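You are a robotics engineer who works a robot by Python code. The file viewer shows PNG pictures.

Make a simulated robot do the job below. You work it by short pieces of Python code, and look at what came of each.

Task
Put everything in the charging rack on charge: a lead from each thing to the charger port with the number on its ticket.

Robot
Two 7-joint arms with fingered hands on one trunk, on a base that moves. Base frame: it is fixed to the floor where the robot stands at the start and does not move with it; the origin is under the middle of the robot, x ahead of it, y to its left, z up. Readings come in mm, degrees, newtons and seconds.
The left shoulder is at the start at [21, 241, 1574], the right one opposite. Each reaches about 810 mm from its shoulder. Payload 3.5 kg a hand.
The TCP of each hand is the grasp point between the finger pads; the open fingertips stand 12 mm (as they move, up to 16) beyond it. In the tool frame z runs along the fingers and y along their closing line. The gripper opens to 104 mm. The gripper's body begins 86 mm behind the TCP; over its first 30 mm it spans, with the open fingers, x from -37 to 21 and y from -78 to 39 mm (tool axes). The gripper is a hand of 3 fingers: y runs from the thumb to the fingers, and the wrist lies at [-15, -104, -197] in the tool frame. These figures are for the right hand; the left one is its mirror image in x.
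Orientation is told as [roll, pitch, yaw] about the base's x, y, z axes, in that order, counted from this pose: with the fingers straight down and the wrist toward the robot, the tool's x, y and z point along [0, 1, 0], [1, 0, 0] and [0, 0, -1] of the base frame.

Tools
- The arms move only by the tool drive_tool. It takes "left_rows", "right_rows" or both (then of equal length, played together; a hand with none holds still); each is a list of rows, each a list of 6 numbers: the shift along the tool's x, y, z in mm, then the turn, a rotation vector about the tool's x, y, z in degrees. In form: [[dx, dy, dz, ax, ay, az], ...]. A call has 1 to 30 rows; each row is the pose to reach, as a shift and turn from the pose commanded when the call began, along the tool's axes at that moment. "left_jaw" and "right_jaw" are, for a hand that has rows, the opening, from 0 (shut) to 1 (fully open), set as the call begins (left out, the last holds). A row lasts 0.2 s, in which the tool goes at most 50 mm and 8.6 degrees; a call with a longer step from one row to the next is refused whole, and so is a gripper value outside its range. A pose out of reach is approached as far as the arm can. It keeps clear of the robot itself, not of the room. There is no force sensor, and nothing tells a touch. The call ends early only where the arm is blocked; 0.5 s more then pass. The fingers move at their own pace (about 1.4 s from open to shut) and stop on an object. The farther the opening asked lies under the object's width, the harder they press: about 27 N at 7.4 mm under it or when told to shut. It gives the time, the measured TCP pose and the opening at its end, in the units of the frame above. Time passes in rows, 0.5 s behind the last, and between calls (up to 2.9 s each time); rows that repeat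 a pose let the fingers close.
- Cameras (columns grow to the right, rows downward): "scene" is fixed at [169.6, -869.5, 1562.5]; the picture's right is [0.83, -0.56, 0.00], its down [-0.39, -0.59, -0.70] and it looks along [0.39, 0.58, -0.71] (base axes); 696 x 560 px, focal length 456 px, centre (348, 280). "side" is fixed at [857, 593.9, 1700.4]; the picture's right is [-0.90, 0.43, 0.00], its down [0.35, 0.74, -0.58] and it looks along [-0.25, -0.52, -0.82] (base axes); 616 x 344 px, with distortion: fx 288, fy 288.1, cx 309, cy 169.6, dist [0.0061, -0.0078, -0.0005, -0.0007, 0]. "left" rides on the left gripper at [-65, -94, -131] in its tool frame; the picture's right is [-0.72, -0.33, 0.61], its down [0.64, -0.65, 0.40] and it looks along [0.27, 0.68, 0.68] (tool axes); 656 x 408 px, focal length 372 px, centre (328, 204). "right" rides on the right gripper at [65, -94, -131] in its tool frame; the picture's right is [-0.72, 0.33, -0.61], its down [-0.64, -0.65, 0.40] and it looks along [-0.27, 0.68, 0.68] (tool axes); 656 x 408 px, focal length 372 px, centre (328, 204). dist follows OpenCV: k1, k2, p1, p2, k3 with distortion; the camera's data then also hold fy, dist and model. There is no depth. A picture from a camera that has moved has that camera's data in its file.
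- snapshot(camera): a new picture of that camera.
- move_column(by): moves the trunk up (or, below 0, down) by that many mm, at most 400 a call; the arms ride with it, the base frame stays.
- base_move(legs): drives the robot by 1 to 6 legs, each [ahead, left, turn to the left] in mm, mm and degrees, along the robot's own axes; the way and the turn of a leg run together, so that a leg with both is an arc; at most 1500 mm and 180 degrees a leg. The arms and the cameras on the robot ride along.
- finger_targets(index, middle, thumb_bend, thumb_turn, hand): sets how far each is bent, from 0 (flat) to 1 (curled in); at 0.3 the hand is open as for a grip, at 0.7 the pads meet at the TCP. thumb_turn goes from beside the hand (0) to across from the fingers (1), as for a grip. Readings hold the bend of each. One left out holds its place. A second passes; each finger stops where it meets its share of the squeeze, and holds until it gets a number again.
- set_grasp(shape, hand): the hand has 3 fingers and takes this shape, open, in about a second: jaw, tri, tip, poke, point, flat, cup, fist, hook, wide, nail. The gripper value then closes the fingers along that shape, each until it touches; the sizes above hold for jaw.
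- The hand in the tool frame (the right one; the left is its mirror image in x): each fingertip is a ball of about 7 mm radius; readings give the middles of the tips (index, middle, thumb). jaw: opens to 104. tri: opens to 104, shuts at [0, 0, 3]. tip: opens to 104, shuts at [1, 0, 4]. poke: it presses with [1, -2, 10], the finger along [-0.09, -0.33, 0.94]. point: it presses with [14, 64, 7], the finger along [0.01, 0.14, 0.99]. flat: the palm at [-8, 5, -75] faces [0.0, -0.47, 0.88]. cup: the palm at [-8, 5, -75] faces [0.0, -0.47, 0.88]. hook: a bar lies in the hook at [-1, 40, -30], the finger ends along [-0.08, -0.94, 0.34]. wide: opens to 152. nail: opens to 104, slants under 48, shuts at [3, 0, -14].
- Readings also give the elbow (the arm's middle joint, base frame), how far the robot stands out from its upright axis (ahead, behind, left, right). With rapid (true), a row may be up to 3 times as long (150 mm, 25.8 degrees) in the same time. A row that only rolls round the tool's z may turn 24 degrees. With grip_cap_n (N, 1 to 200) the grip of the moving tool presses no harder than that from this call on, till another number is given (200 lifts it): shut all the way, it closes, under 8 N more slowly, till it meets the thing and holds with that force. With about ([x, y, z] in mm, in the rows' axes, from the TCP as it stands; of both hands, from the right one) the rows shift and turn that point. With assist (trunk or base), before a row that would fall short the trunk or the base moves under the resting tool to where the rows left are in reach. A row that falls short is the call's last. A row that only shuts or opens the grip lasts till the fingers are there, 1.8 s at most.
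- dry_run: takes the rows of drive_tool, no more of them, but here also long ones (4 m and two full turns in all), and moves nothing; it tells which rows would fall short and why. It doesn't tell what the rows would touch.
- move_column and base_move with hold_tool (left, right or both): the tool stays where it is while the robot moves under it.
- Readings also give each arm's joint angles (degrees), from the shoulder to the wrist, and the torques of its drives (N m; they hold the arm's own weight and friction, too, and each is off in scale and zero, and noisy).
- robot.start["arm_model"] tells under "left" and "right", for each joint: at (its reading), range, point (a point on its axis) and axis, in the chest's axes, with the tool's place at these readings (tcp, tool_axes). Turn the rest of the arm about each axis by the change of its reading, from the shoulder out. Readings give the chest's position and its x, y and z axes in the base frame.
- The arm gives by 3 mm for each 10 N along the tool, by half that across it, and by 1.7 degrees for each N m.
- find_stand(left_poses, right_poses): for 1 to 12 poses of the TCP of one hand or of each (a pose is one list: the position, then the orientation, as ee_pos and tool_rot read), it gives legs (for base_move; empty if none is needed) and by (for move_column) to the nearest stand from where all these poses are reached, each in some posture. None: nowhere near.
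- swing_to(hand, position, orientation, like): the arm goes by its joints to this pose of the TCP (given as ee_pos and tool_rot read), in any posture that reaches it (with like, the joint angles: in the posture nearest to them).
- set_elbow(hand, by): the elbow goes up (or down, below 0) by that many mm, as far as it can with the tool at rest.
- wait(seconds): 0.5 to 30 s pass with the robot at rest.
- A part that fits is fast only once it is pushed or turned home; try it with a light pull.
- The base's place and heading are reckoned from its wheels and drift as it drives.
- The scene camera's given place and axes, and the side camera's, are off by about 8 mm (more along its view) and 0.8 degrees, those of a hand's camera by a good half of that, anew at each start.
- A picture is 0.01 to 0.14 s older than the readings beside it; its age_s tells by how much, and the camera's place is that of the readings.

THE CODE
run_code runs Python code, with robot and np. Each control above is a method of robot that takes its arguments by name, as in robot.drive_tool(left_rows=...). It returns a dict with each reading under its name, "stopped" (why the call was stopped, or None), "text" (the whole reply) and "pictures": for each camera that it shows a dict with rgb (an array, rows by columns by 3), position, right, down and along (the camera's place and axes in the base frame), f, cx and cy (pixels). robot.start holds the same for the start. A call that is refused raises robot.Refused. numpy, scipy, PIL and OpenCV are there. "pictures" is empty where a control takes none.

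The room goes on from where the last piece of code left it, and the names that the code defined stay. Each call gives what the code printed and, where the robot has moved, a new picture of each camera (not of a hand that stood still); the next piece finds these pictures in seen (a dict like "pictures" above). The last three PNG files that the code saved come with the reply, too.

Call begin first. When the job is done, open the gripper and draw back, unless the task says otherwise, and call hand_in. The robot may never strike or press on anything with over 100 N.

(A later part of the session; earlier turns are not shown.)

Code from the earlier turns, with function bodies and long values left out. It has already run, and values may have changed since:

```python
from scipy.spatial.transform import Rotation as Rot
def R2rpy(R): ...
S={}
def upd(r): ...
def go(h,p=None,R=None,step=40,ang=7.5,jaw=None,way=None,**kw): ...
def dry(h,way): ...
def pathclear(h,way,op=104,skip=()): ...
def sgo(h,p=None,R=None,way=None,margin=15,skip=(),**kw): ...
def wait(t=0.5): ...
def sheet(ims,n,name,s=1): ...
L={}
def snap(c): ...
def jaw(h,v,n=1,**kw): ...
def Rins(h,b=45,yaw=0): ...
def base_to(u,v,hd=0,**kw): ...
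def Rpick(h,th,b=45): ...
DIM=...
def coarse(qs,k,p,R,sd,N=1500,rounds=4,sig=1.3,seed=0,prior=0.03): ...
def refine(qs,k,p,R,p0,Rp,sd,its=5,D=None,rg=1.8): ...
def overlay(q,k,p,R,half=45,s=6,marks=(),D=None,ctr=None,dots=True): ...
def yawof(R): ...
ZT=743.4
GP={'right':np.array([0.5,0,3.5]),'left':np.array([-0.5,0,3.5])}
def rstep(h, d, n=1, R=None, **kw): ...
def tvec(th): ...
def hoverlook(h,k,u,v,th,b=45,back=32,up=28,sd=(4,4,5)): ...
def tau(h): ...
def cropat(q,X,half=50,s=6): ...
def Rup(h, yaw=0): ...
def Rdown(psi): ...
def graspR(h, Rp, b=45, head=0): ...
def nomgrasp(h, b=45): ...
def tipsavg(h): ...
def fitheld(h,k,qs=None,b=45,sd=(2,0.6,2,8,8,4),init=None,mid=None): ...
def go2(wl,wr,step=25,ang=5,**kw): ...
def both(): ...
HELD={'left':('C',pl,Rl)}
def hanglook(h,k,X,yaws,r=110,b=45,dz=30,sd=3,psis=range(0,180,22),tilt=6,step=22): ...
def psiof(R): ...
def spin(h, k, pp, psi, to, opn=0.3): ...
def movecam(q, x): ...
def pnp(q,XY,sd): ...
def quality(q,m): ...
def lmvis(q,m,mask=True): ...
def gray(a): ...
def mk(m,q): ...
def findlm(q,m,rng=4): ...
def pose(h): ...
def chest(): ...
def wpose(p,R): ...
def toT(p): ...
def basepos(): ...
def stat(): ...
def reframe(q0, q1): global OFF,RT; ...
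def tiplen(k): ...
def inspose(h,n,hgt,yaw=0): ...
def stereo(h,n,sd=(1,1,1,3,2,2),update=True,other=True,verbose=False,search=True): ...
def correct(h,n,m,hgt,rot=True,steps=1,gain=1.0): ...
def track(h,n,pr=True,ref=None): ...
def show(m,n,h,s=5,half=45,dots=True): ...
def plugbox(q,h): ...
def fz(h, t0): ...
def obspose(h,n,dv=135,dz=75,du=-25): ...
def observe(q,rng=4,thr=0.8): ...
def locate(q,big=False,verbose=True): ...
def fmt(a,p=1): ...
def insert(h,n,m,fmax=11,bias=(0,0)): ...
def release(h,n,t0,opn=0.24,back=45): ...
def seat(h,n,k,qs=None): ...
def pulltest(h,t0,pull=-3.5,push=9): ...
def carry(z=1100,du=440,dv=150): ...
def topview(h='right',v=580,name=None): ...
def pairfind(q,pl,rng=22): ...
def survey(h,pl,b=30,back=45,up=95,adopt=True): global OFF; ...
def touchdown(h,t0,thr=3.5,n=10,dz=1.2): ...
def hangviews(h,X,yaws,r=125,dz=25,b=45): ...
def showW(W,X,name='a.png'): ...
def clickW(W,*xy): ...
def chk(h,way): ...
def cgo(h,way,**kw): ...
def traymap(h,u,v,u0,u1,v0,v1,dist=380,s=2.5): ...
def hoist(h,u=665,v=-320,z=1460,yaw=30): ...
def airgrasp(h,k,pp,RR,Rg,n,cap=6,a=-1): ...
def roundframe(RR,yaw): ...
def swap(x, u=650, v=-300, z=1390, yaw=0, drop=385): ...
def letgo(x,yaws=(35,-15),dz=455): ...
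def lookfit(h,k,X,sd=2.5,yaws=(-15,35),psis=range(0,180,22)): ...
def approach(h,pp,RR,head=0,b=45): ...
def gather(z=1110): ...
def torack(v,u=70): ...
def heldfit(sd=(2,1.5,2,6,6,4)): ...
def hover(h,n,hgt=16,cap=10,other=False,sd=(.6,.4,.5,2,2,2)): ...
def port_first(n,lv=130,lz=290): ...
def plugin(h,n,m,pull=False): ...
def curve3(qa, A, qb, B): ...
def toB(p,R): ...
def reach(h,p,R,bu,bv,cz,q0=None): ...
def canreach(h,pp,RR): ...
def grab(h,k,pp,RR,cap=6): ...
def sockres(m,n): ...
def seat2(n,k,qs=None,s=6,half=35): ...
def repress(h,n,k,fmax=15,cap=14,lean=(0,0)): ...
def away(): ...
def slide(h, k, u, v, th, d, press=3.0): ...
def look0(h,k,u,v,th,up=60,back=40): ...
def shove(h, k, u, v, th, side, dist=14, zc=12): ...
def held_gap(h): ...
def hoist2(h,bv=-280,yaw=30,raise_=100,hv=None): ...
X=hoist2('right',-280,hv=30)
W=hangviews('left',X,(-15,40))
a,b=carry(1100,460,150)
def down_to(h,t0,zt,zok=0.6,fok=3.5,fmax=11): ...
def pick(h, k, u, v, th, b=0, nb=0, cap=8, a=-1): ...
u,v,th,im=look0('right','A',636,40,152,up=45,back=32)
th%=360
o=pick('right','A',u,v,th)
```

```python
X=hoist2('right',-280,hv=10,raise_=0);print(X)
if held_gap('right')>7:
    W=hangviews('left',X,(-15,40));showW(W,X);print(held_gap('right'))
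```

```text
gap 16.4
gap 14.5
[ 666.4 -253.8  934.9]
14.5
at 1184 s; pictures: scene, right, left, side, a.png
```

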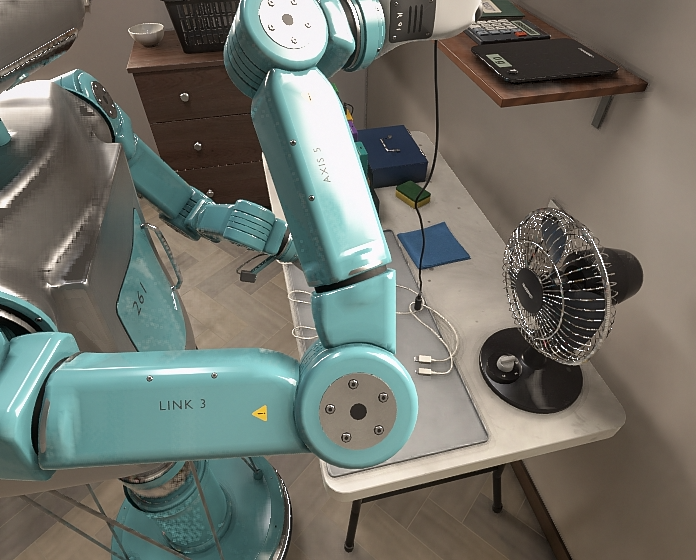

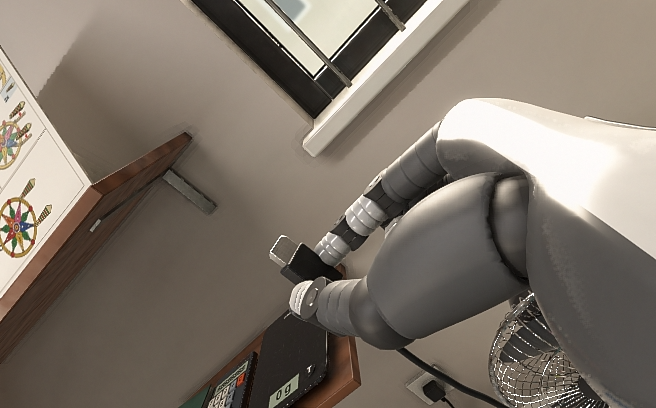

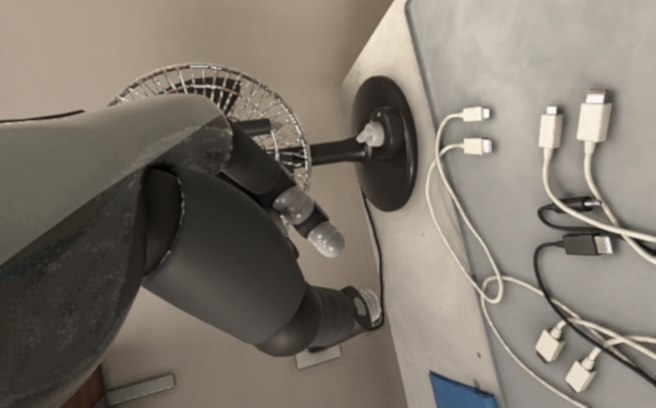

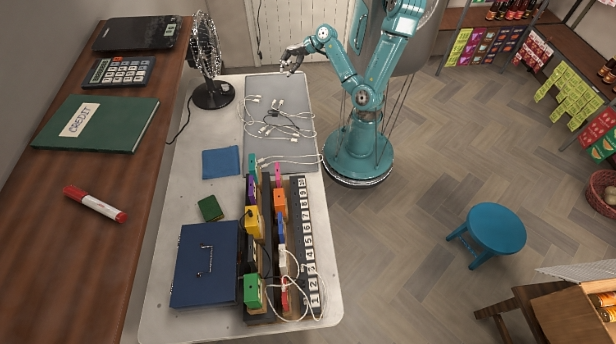

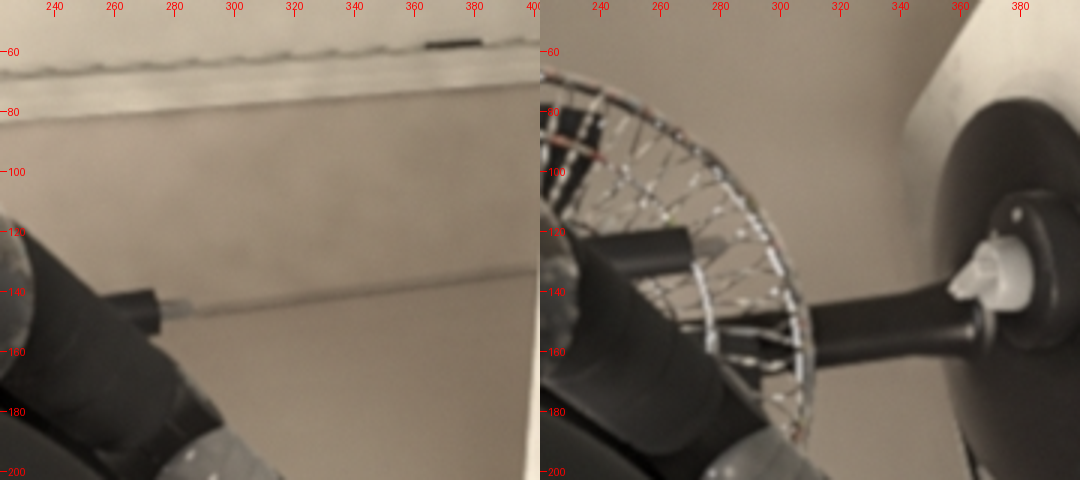

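```python
X,e=clickW(W,(158,311),(690,248));X=X+[0,0,13];print(X,e)
pp,RR,o=lookfit('left','R',X,yaws=(-12,35));sheet(o,2,'b.png')
if np.linalg.norm(pp-X)<5:
    o=grab('left','R',pp,RR,cap=5);sheet(o,len(o),'a.png');print(held_gap('left'),held_gap('right'))
```

```text
[ 681.9 -261.   973.7] [0.4, 0.4]
hang [ 683.8 -261.5  972.8] axis [-0.0, -0.01, -1.0] psi 0.2 [(0, np.float64(5.03))] 0.29 [0.1 0.1 0.1 1.2 0.5 0.3]
go err left 3.3 0.5
moved [-0.3 -0.2 2.2] off [0.5 -0.4 2.2] 4.92 0.23
6.4 [[-0.1, 11.7, 3.9], [9.2, -1.9, -56.6], [-0.5, -10.8, 3.1]]
11.9 14.5
at 1200 s; pictures: scene, left, side, b.png, a.png
```

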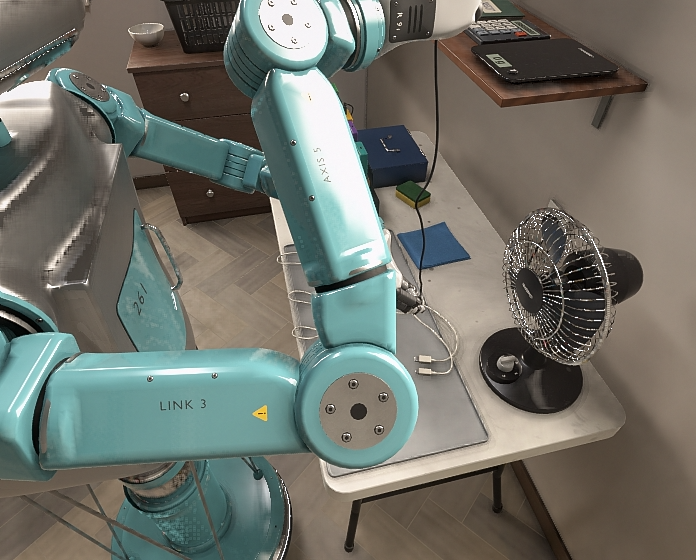

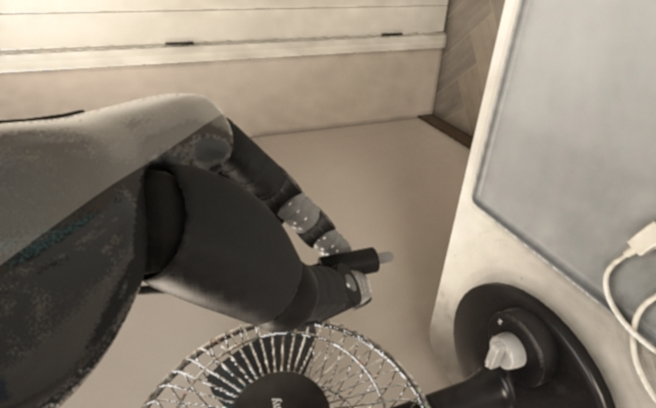

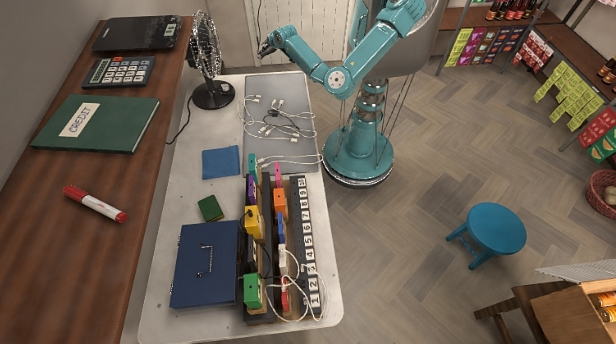

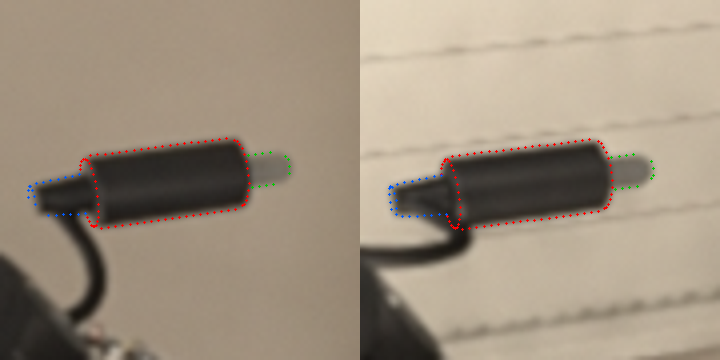

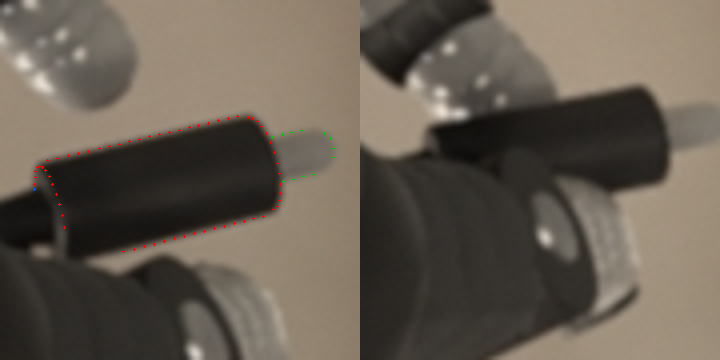

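```python
swap('right',u=665,v=-270,yaw=0);print(held_gap('left'),held_gap('right'))
W,X=letgo('right',dz=435);print(X,held_gap('left'))
```

```text
6.4 12.3
11.9 14.5
[ 676.1 -290.8  954.3] 11.9
at 1227 s; pictures: scene, right, left, side, a.png
```

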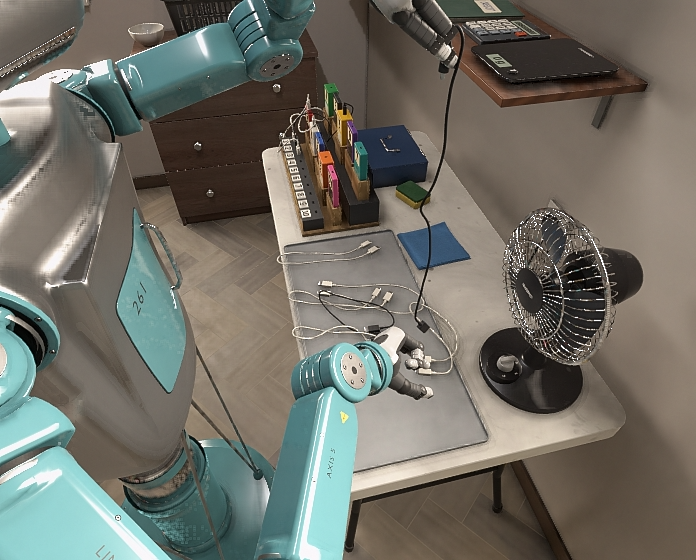

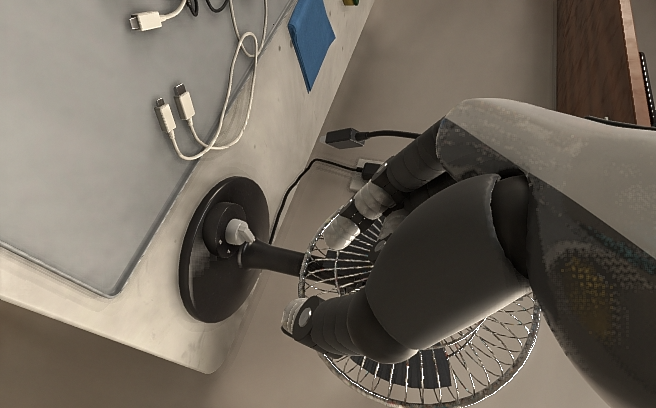

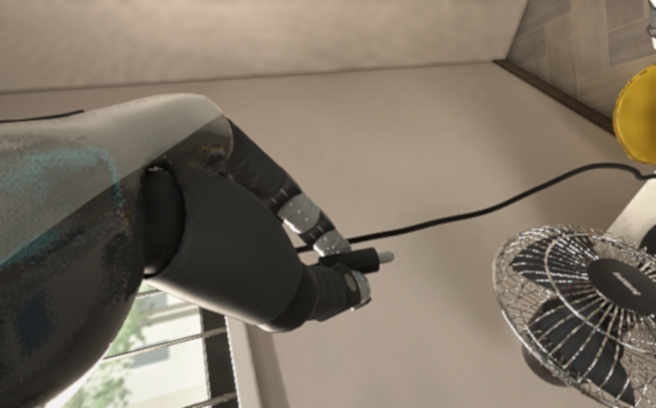

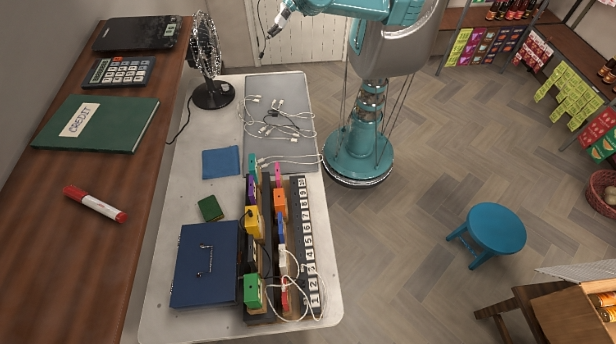

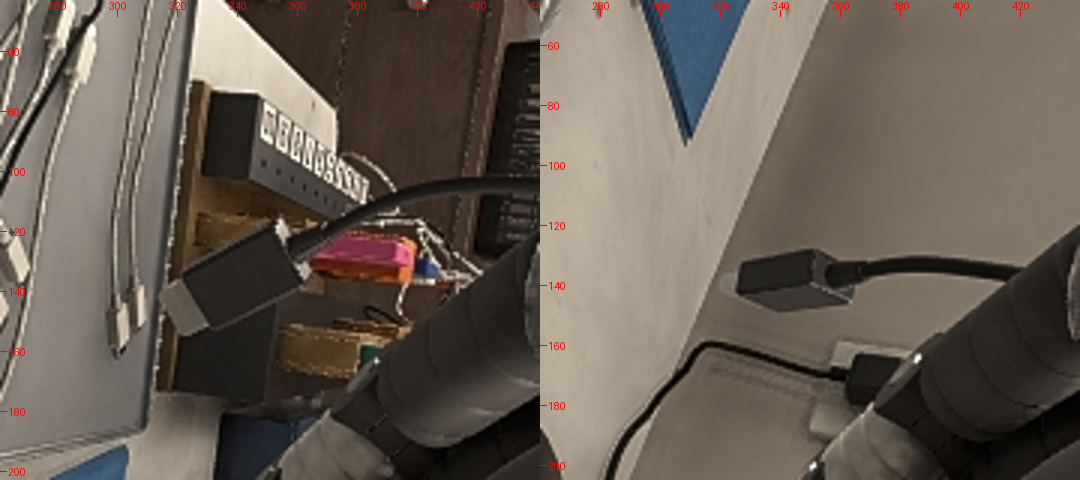

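```python
def hangfit2(qs,k,Xb,Xf,psis=range(0,180,22),sd=2):
    ax=(Xf-Xb)/np.linalg.norm(Xf-Xb);T=Rot.align_vectors([ax],[[0,0,-1.]])[0].as_matrix();X=(Xb+Xf)/2;best=[]
    for psi in ([0] if k=='R' else psis):
        p,R,s_=coarse(qs,k,X,T@Rdown(psi),[sd,sd,sd,0 if k=='R' else 9,5,5],N=2500,rounds=5,prior=0.015);best.append((s_,psi,p,R))
    best.sort(key=lambda b:-b[0]);s_,psi,p,R=best[0]
    p,R,inf=refine(qs,k,p,R,p,R,[3,3,3,10,4,4],its=4)
    print('hang',p,'axis',np.round(R[:,0],2).tolist(),'psi',round(psiof(R),1),[(b[1],round(float(b[0]),2)) for b in best[:4]],inf['rms'],inf['sd'])
    return p,R
Xb,e1=clickW(W,(297,253),(833,275));Xf,e2=clickW(W,(195,302),(748,277));print(Xb,Xf,e1,e2)
pp,RR=hangfit2(W,'A',Xb,Xf);print(RR,canreach('right',pp,RR));sheet([overlay(q,'A',pp,RR,36,5) for q in W],2,'a.png')
```

```text
[ 678.3 -297.9  961.8] [ 692.  -289.6  936.3] [0.5, 0.5] [0.7, 0.7]
hang [ 685.  -295.6  950.8] axis [0.5, 0.19, -0.85] psi 26.7 [(22, 3.65), (44, 3.63), (176, 3.48), (0, 3.38)] 0.41 [0.1 0.1 0.1 0.7 0.4 0.4]
[[ 0.5  0.8  0.4]
 [ 0.2  0.4 -0.9]
 [-0.8  0.5  0. ]] True
at 1227 s; pictures: scene, side, a.png
```

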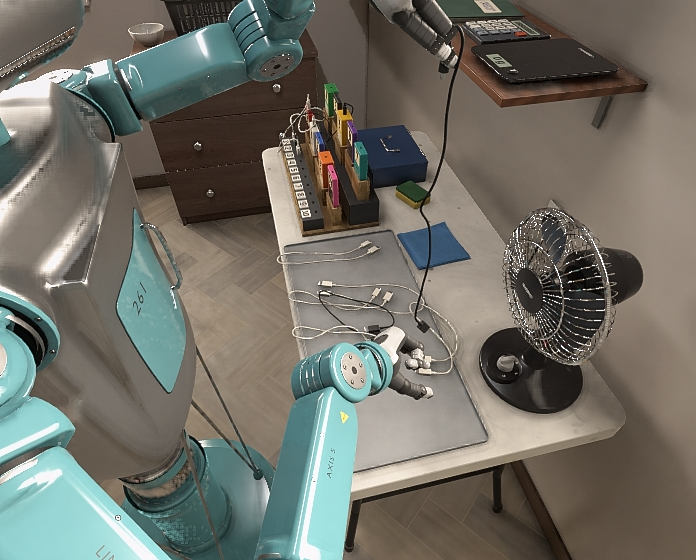

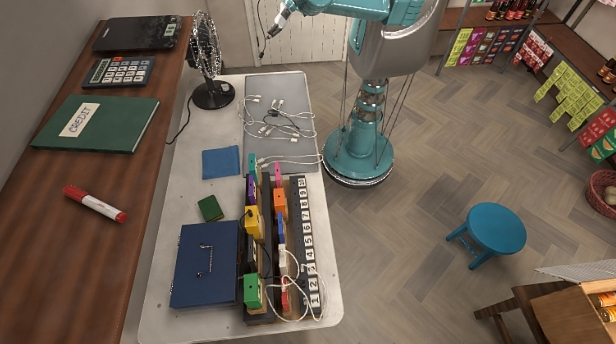

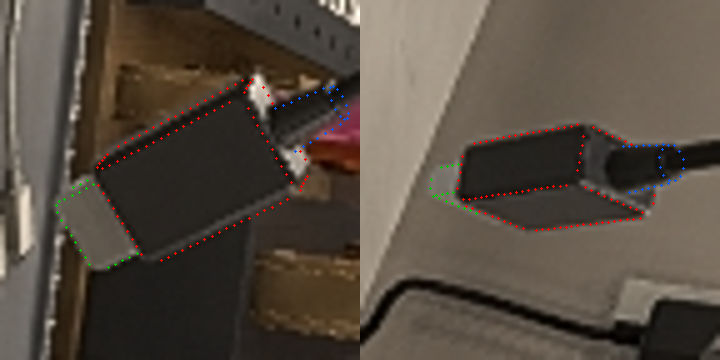

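```python
def grab_now(h,k,pp,RR,cap=6):
    yaw=psiof(RR)-90;jaw(h,(2*DIM[k]['hw']+15)/104);Rg,n=graspR(h,RR,45,0);Pg=pp-Rg@GP[h]
    R0_=pose(h)[1];Rm=Rot.from_matrix([R0_,Rg]).mean().as_matrix();d0=pose(h)[0]-pp;d1=-62*n-45*Rg[:,1];dm=(d0+d1)/2;dm*=max(1,90/np.linalg.norm(dm))
    way=[(pp+dm,Rm),(pp+d1,Rg),(Pg-55*n,Rg)];chk(h,way+[(Pg,Rg)]);sgo(h,way=way,step=20,ang=6)
    return airgrasp(h,k,pp,RR,Rg,n,cap=cap)
o=grab_now('right','A',pp,RR);sheet(o,2,'a.png');print(held_gap('left'),held_gap('right'))
```

```text
moved [-0.0 -0.2 2.7] off [-0.2 -0.1 1.6] 3.83 0.46
10.9 [[1.3, 11.9, 4.2], [-8.3, -2.8, -58.7], [-0.2, -14.2, 3.1]]
11.9 15.5
at 1238 s; pictures: scene, right, side, a.png
```

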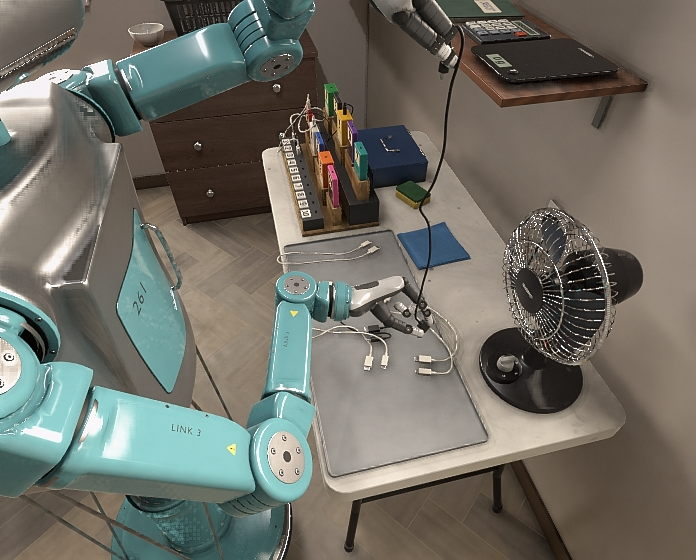

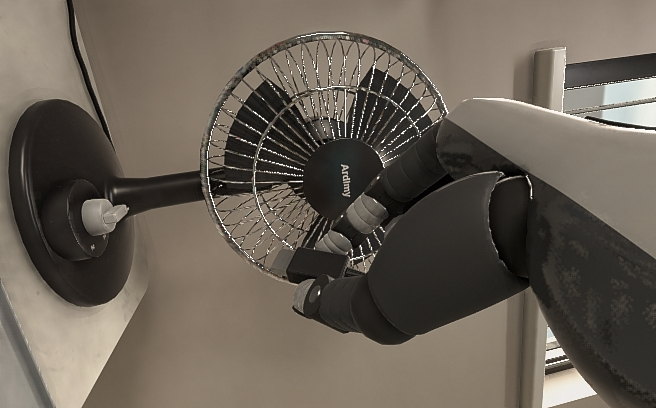

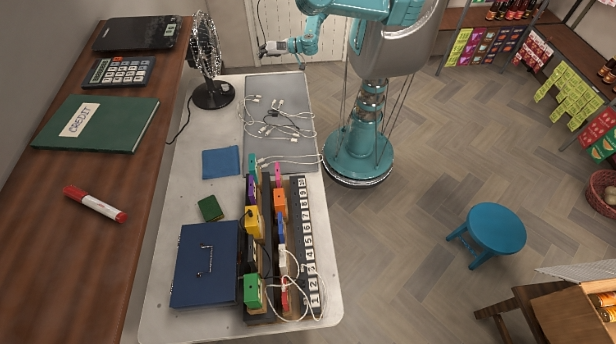

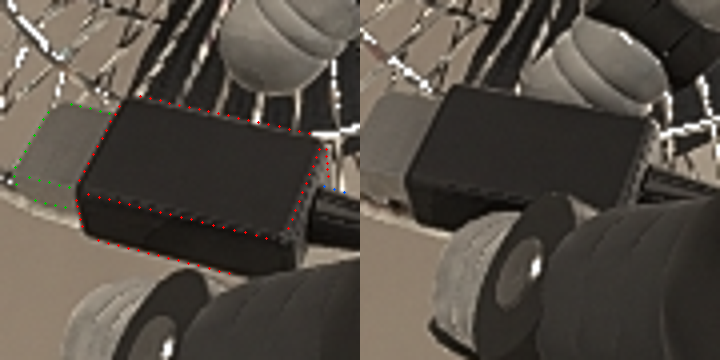

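```python
gather();torack(590)
o=heldfit(sd=(2,1.5,2.5,6,6,4));sheet(o,4,'a.png');print(held_gap('left'),held_gap('right'))
```

```text
loc right [ 1.4 -0.5 -0.7] yaw 0.57 9 bad [] sd [0.37, 0.37, 0.26]
held left offs(a,w,n) [ 1.3 -2.3 -1.8] rot [0.  1.8 2.8] 3.57 0.4 103 [0.1 0.1 0.1 0.  0.7 0.6]
held right offs(a,w,n) [ 0.6 -0.6 -2.1] rot [-4.2 -4.5  0.6] 3.69 0.35 129 [0.1 0.1 0.2 1.3 0.7 0.6]
11.9 15.5
at 1249 s; pictures: scene, right, left, side, a.png
```

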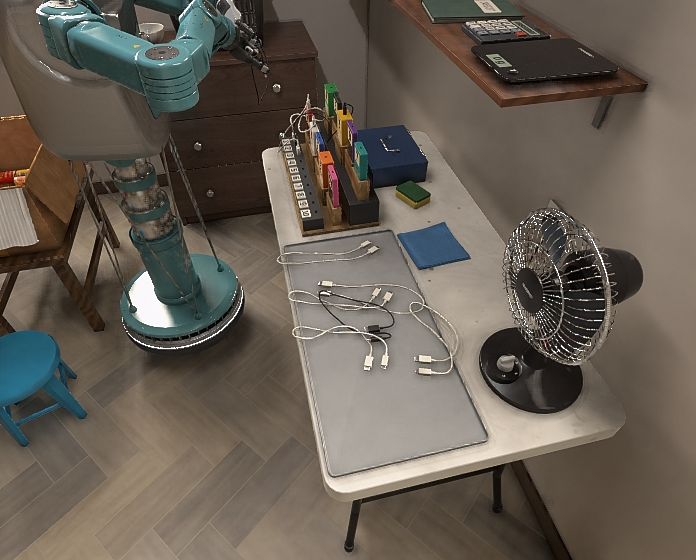

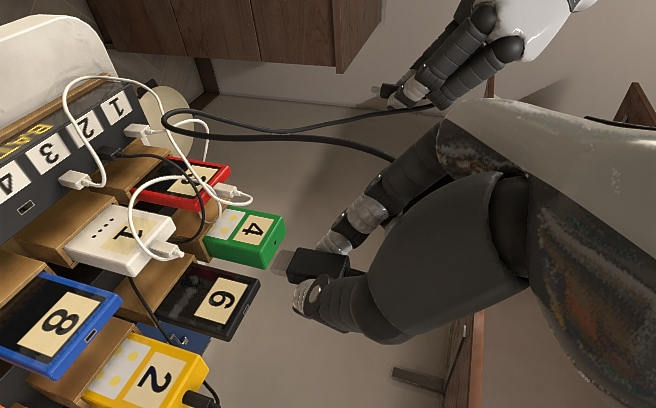

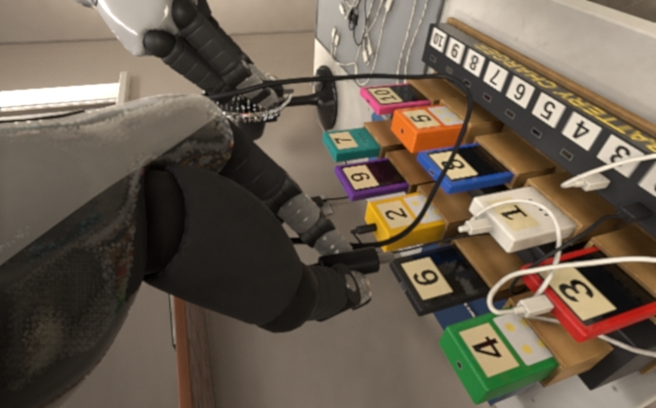

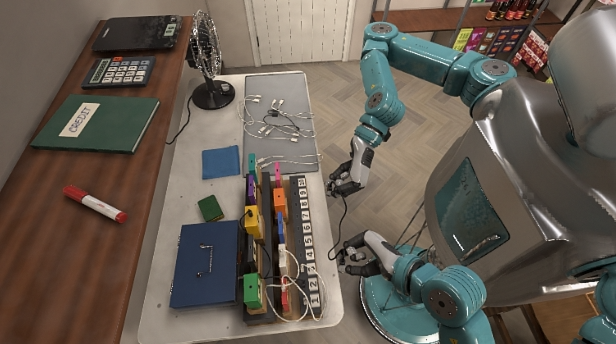

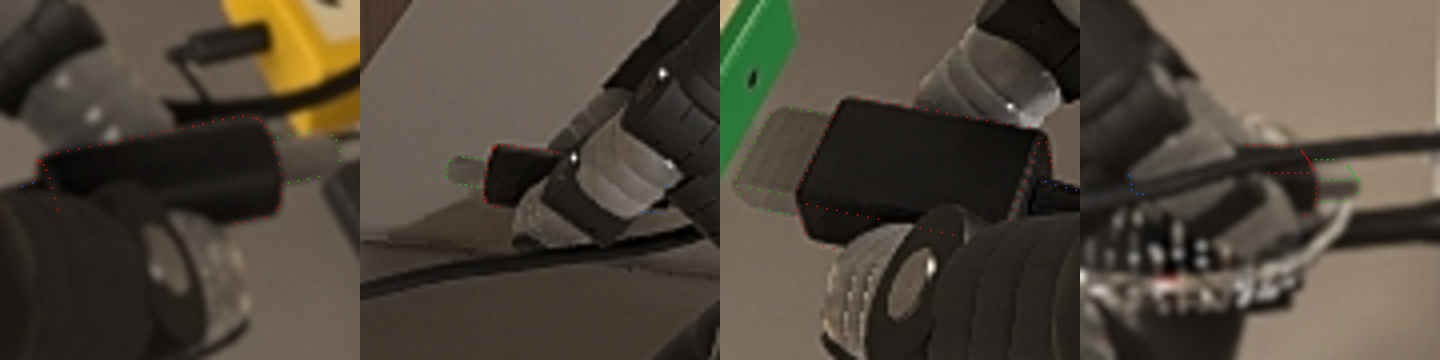

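```python
port_first('p4');m=hover('right','p4');sheet(m['o'],2,'a.png');print(m['qs'][0]['nlm'],held_gap('left'))
```

```text
tip [-0.23  0.27 15.07] rot [-2.6 -0.1 -4.4] slip [-0.   0.2  0.1  4.4  0.  -2.4] rms 0.28 80
7 12.7
at 1256 s; pictures: scene, right, left, side, a.png
```

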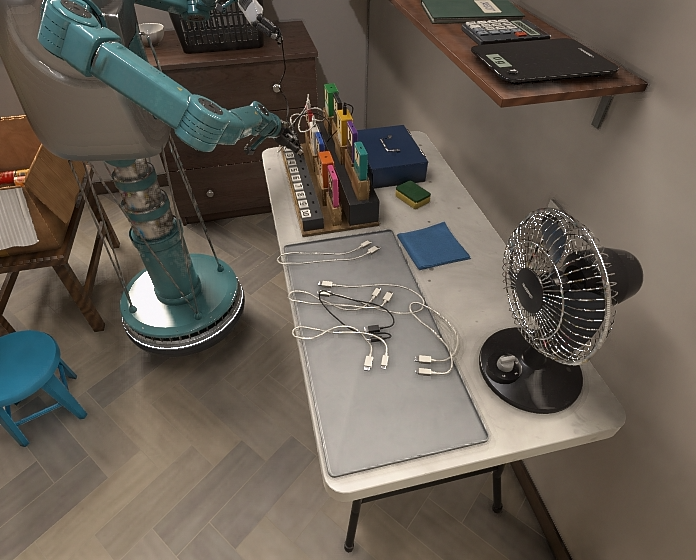

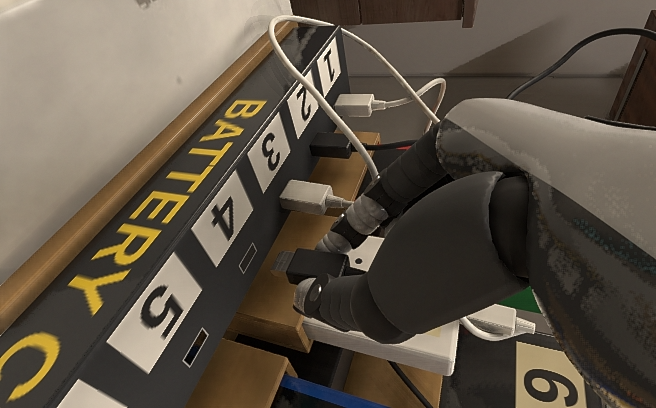

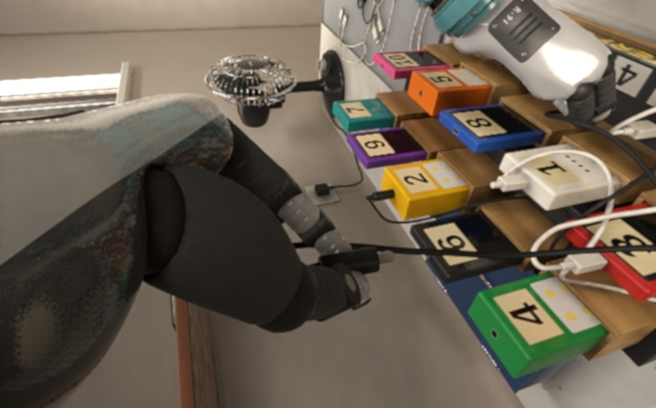

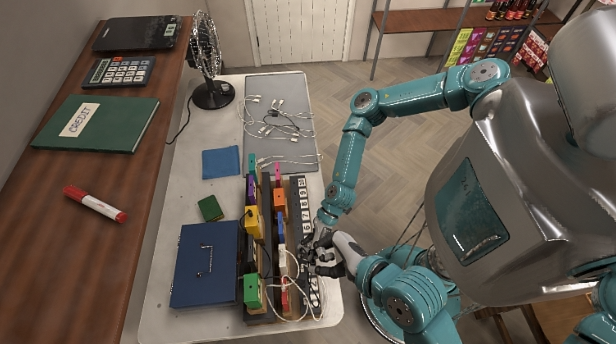

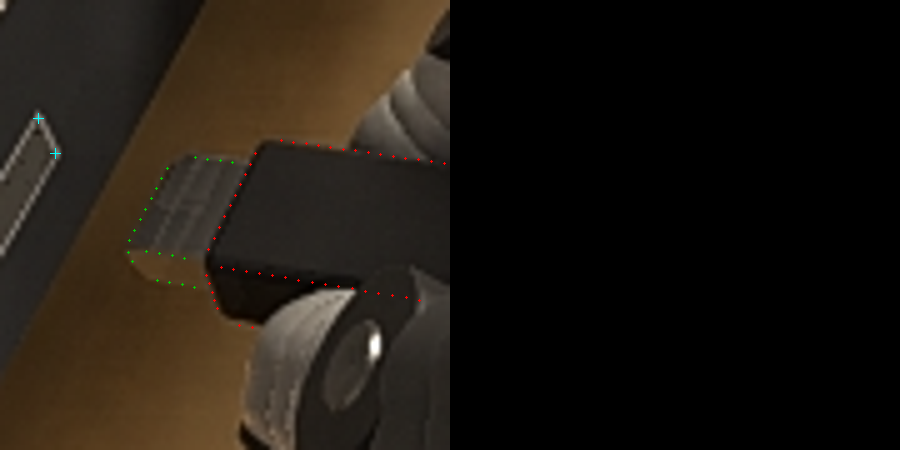

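```python
ok,t0,m,o=plugin('right','p4',m,True);print(ok);sheet(o,3,'b.png');print(held_gap('left'))
```

```text
aim [0.1 -0.6 5.0] [-0.7 0.9 1.7] [0.4 0.3 2.6] lm 7
[0.2 0.2 1.5] f-1 s[0 0] | [0.3 0.3 0.4] f-1 s[0 0] | [0.4 0.3 -0.7] f0 s[0 0] | [0.2 -0.3 -2.0] f3 s[0 0] | [0.0 -0.1 -3.0] f4 s[1 0] | [0.2 0.2 -3.8] f6 s[2 1] | [0.4 0.5 -4.7] f6 s[2 1] | [-0.2 0.6 -5.5] f9 s[2 2] | [0.1 0.8 -6.2] f10 s[3 2] | [0.3 0.6 -6.6] f11 s[3 1] | [1.3 0.9 -7.5] f13 s[3 1] | [0.6 0.2 -10.2] f11 s[3 1] | [-0.1 -0.1 -11.4] f12 s[2 1] | [0.3 0.1 -11.9] f13 s[3 1]
pull True rise 4.3 [12 11 9 6 3 3 0 -1 -2 -5 -4 -4 -4 -1 3 6 10] end dz 1.9
seat p4 gap -0.47 0.3 112
True
12.3
at 1282 s; pictures: scene, right, side, b.png
```

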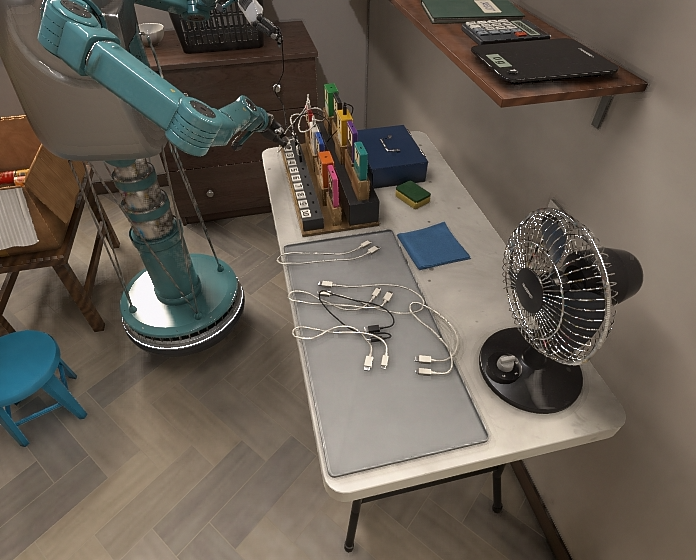

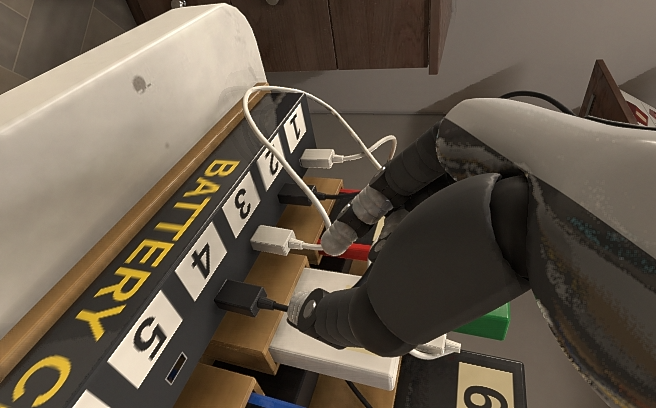

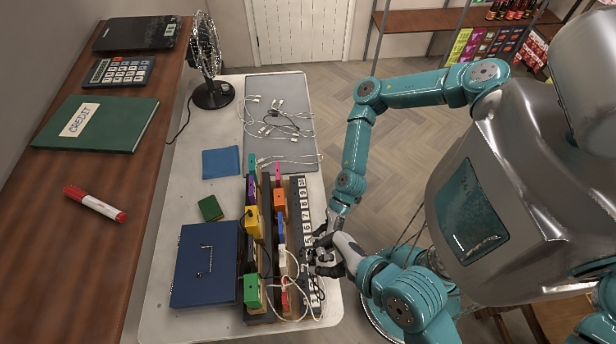

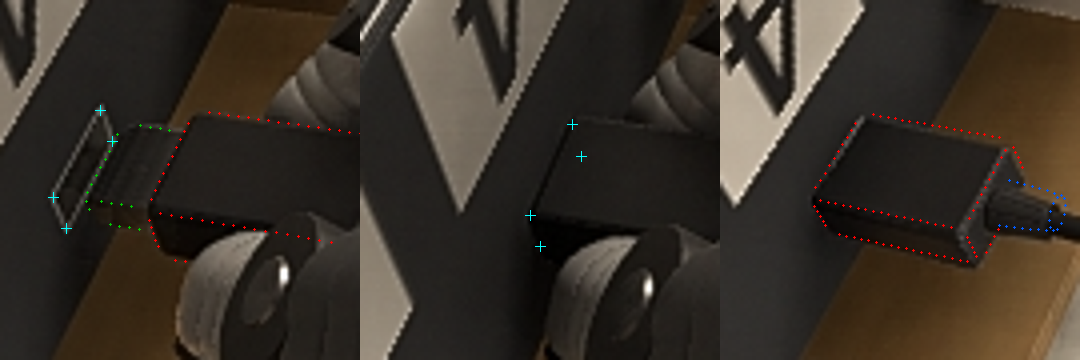

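```python
def todevice(n,via,rvia=None,obs=(135,75,-25),back=(-30,20,30)):
    R=Rins('right');Po,Ro=obspose('right',n,*obs);pr_=pose('right')[0]
    cgo('right',[([497,pr_[1]-35,880],R),([495,min(pr_[1]-90,Po[1]),970],R),([540,min(pr_[1]-90,Po[1]),1040],R)],step=24)
    P,R=inspose('left',n,16);print(P,R2rpy(R))
    wl=[(np.array(p,float),R) for p in via]+[(P+back,R)];a=pose('right')[0];N=len(wl)
    wr=[(a+(Po-a)*i/N+[0,0,25*np.sin(np.pi*i/N)],Ro) for i in range(1,N+1)]
    chk('left',wl+[(P,R),(P-[0,0,28],R)]);chk('right',wr);c1,c2=pathclear('right',wr,26,()),pathclear('left',wl,10,());print(c1,c2)
    if min(c1[0],c2[0])<10: raise Exception('not clear')
    go2(wl,wr,step=18);wait(.5);ql,qr=both();sheet([ql,qr],2,'a.png');print(held_gap('left'));return P,R
P,R=todevice('green',[[610,740,1110],[700,745,1070]],back=(0,30,25))
```

```text
go err right 3.1 0.3
[ 713.5  678.2 1007.2] [ 46.8  -2.8 -89.1]
(45.9, 'back') (37.0, 'back')
12.3
at 1289 s; pictures: scene, right, left, side, a.png
```

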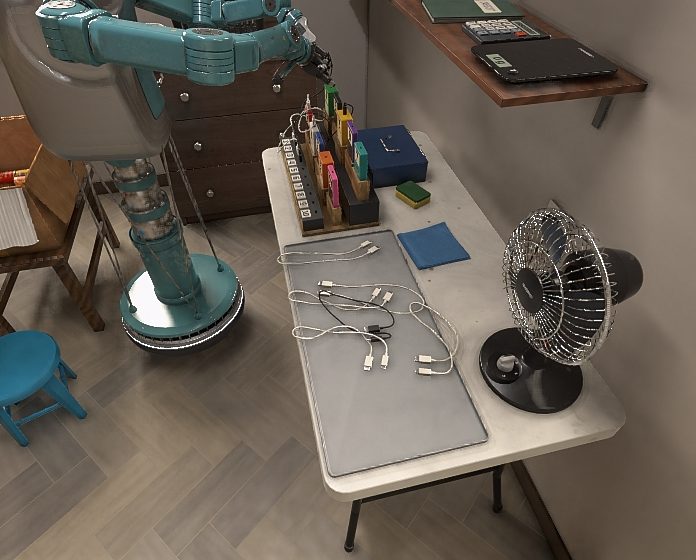

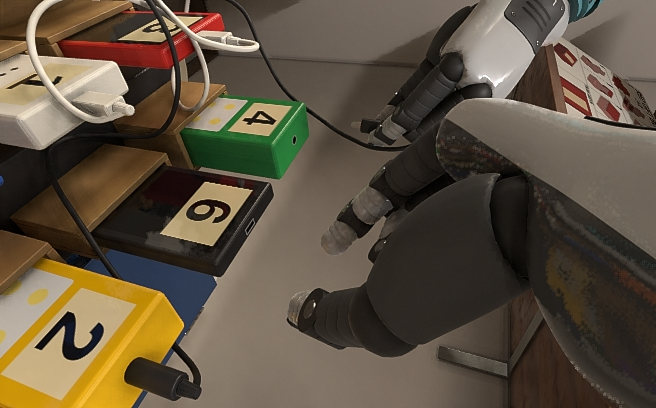

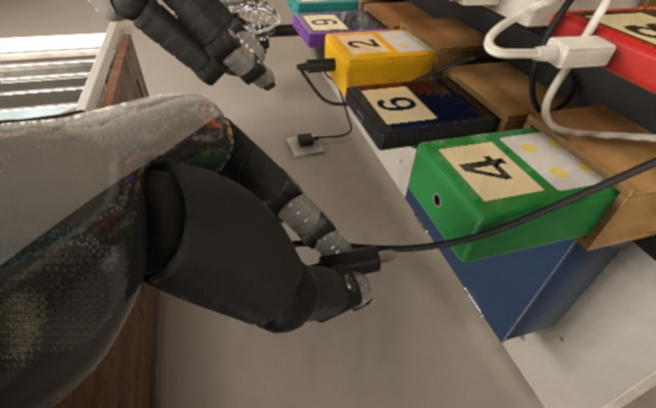

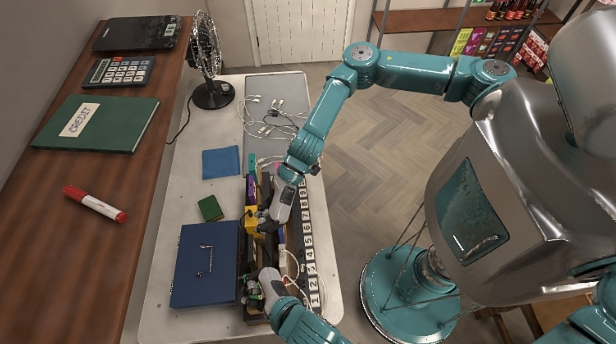

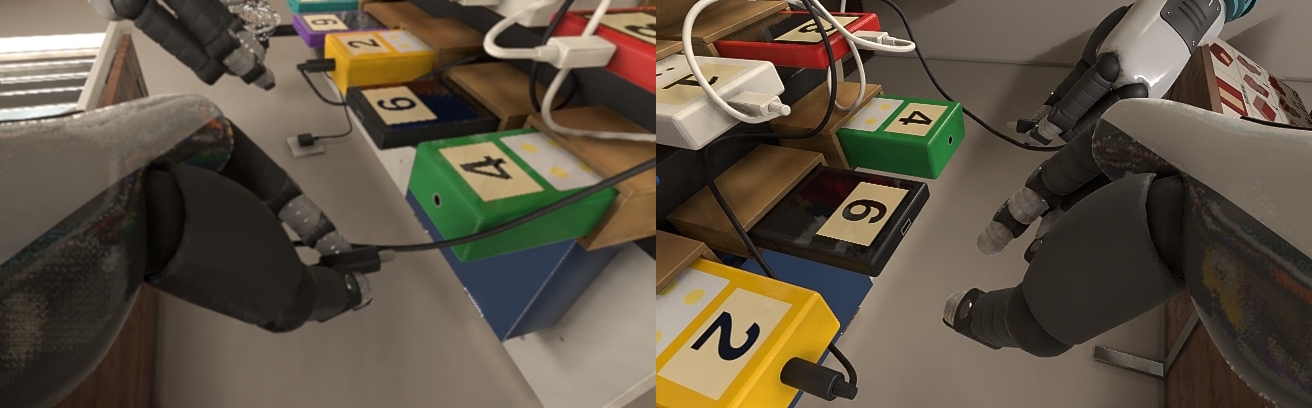

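```python
go('left',way=[(P+[0,-8,15],R),(P+[0,-8,0],R)],step=10)
m=hover('left','green',other=True,sd=(1,.8,.8,3,3,3));sheet(m['o']+[cropat(q,L['green']+[0,0,12],56,4) for q in m['qs']],2,'b.png');print([q['nlm'] for q in m['qs']]);sockres(m,'green')
```

```text
tip [-1.26 -5.73 14.8 ] rot [ 1.6  0.7 -0.2] slip [ 0.1  0.7 -1.  -0.   0.9  1.9] rms 0.33 97
[5, 4]
left socket off [0.03, 0.14, 0.0] 0.85
right socket off [0.07, 0.09, 0.0] 0.9
at 1293 s; pictures: scene, left, side, b.png
```

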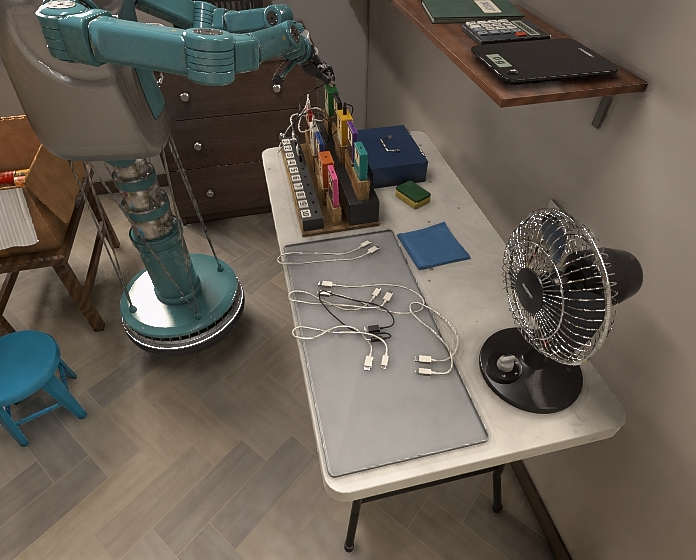

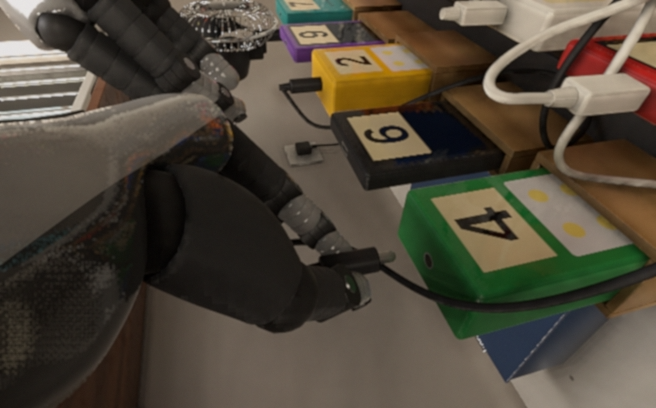

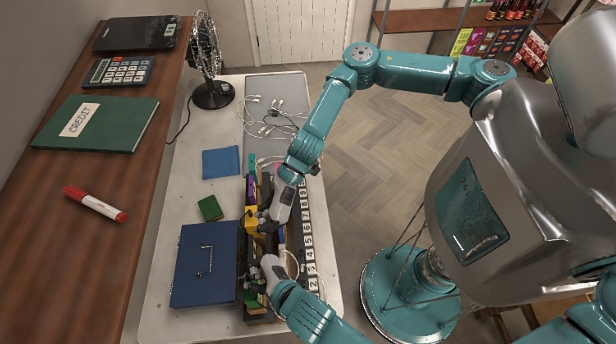

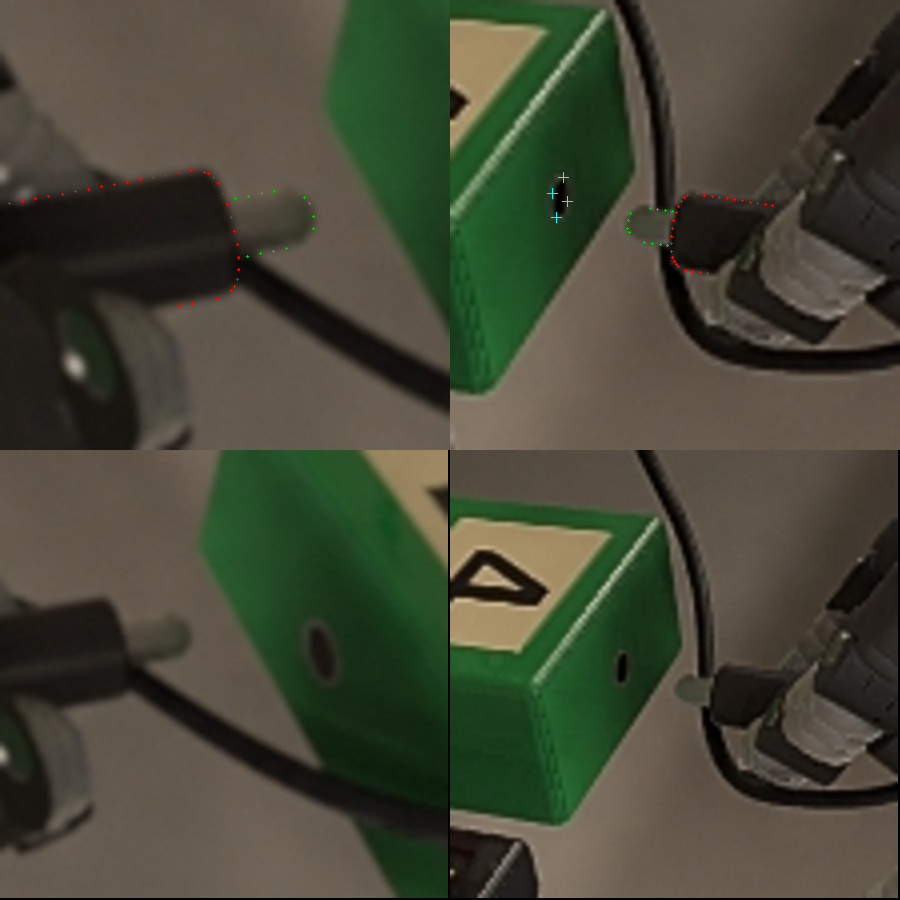

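```python
ok,t0,m,o=plugin('left','green',m);print(ok);o+=seat2('green','R',s=4,half=45);sheet(o,4,'b.png')
```

```text
aim [0.8 0.5 5.3] [-0.3 -0.4 2.8] [-0.0 0.5 2.0] lm 4
[-0.4 0.2 0.7] f0 s[-0 -0] | [-0.5 0.3 -0.3] f1 s[-0 0] | [0.6 -0.2 -2.0] f2 s[-1 0] | [0.5 -0.3 -3.1] f3 s[-1 -0] | [-0.1 -1.0 -3.9] f4 s[-3 0] | [0.2 -1.2 -4.6] f4 s[-3 0] | [0.4 -0.9 -5.4] f6 s[-4 0] | [0.8 -1.0 -5.9] f6 s[-4 0] | [0.8 -0.6 -6.8] f7 s[-5 -0] | [0.2 -0.4 -7.4] f9 s[-6 0] | [0.1 -0.4 -7.7] f9 s[-6 0] | [-0.2 -0.3 -9.6] f10 s[-12 1] | [-0.1 -0.2 -12.1] f10 s[-12 1] | [0.1 -0.2 -12.3] f10 s[-12 1] | [0.0 -0.2 -12.3] f11 s[-12 1] | [1.9 -0.3 -15.4] f12 s[-3 -3]
seat green gap -0.45 0.32 80
True
seat green base [-0.09, 0.3, -0.22] rot [ 1.3 -1.8  0. ] 0.3 172 [6, 3]
at 1309 s; pictures: scene, left, side, b.png
```

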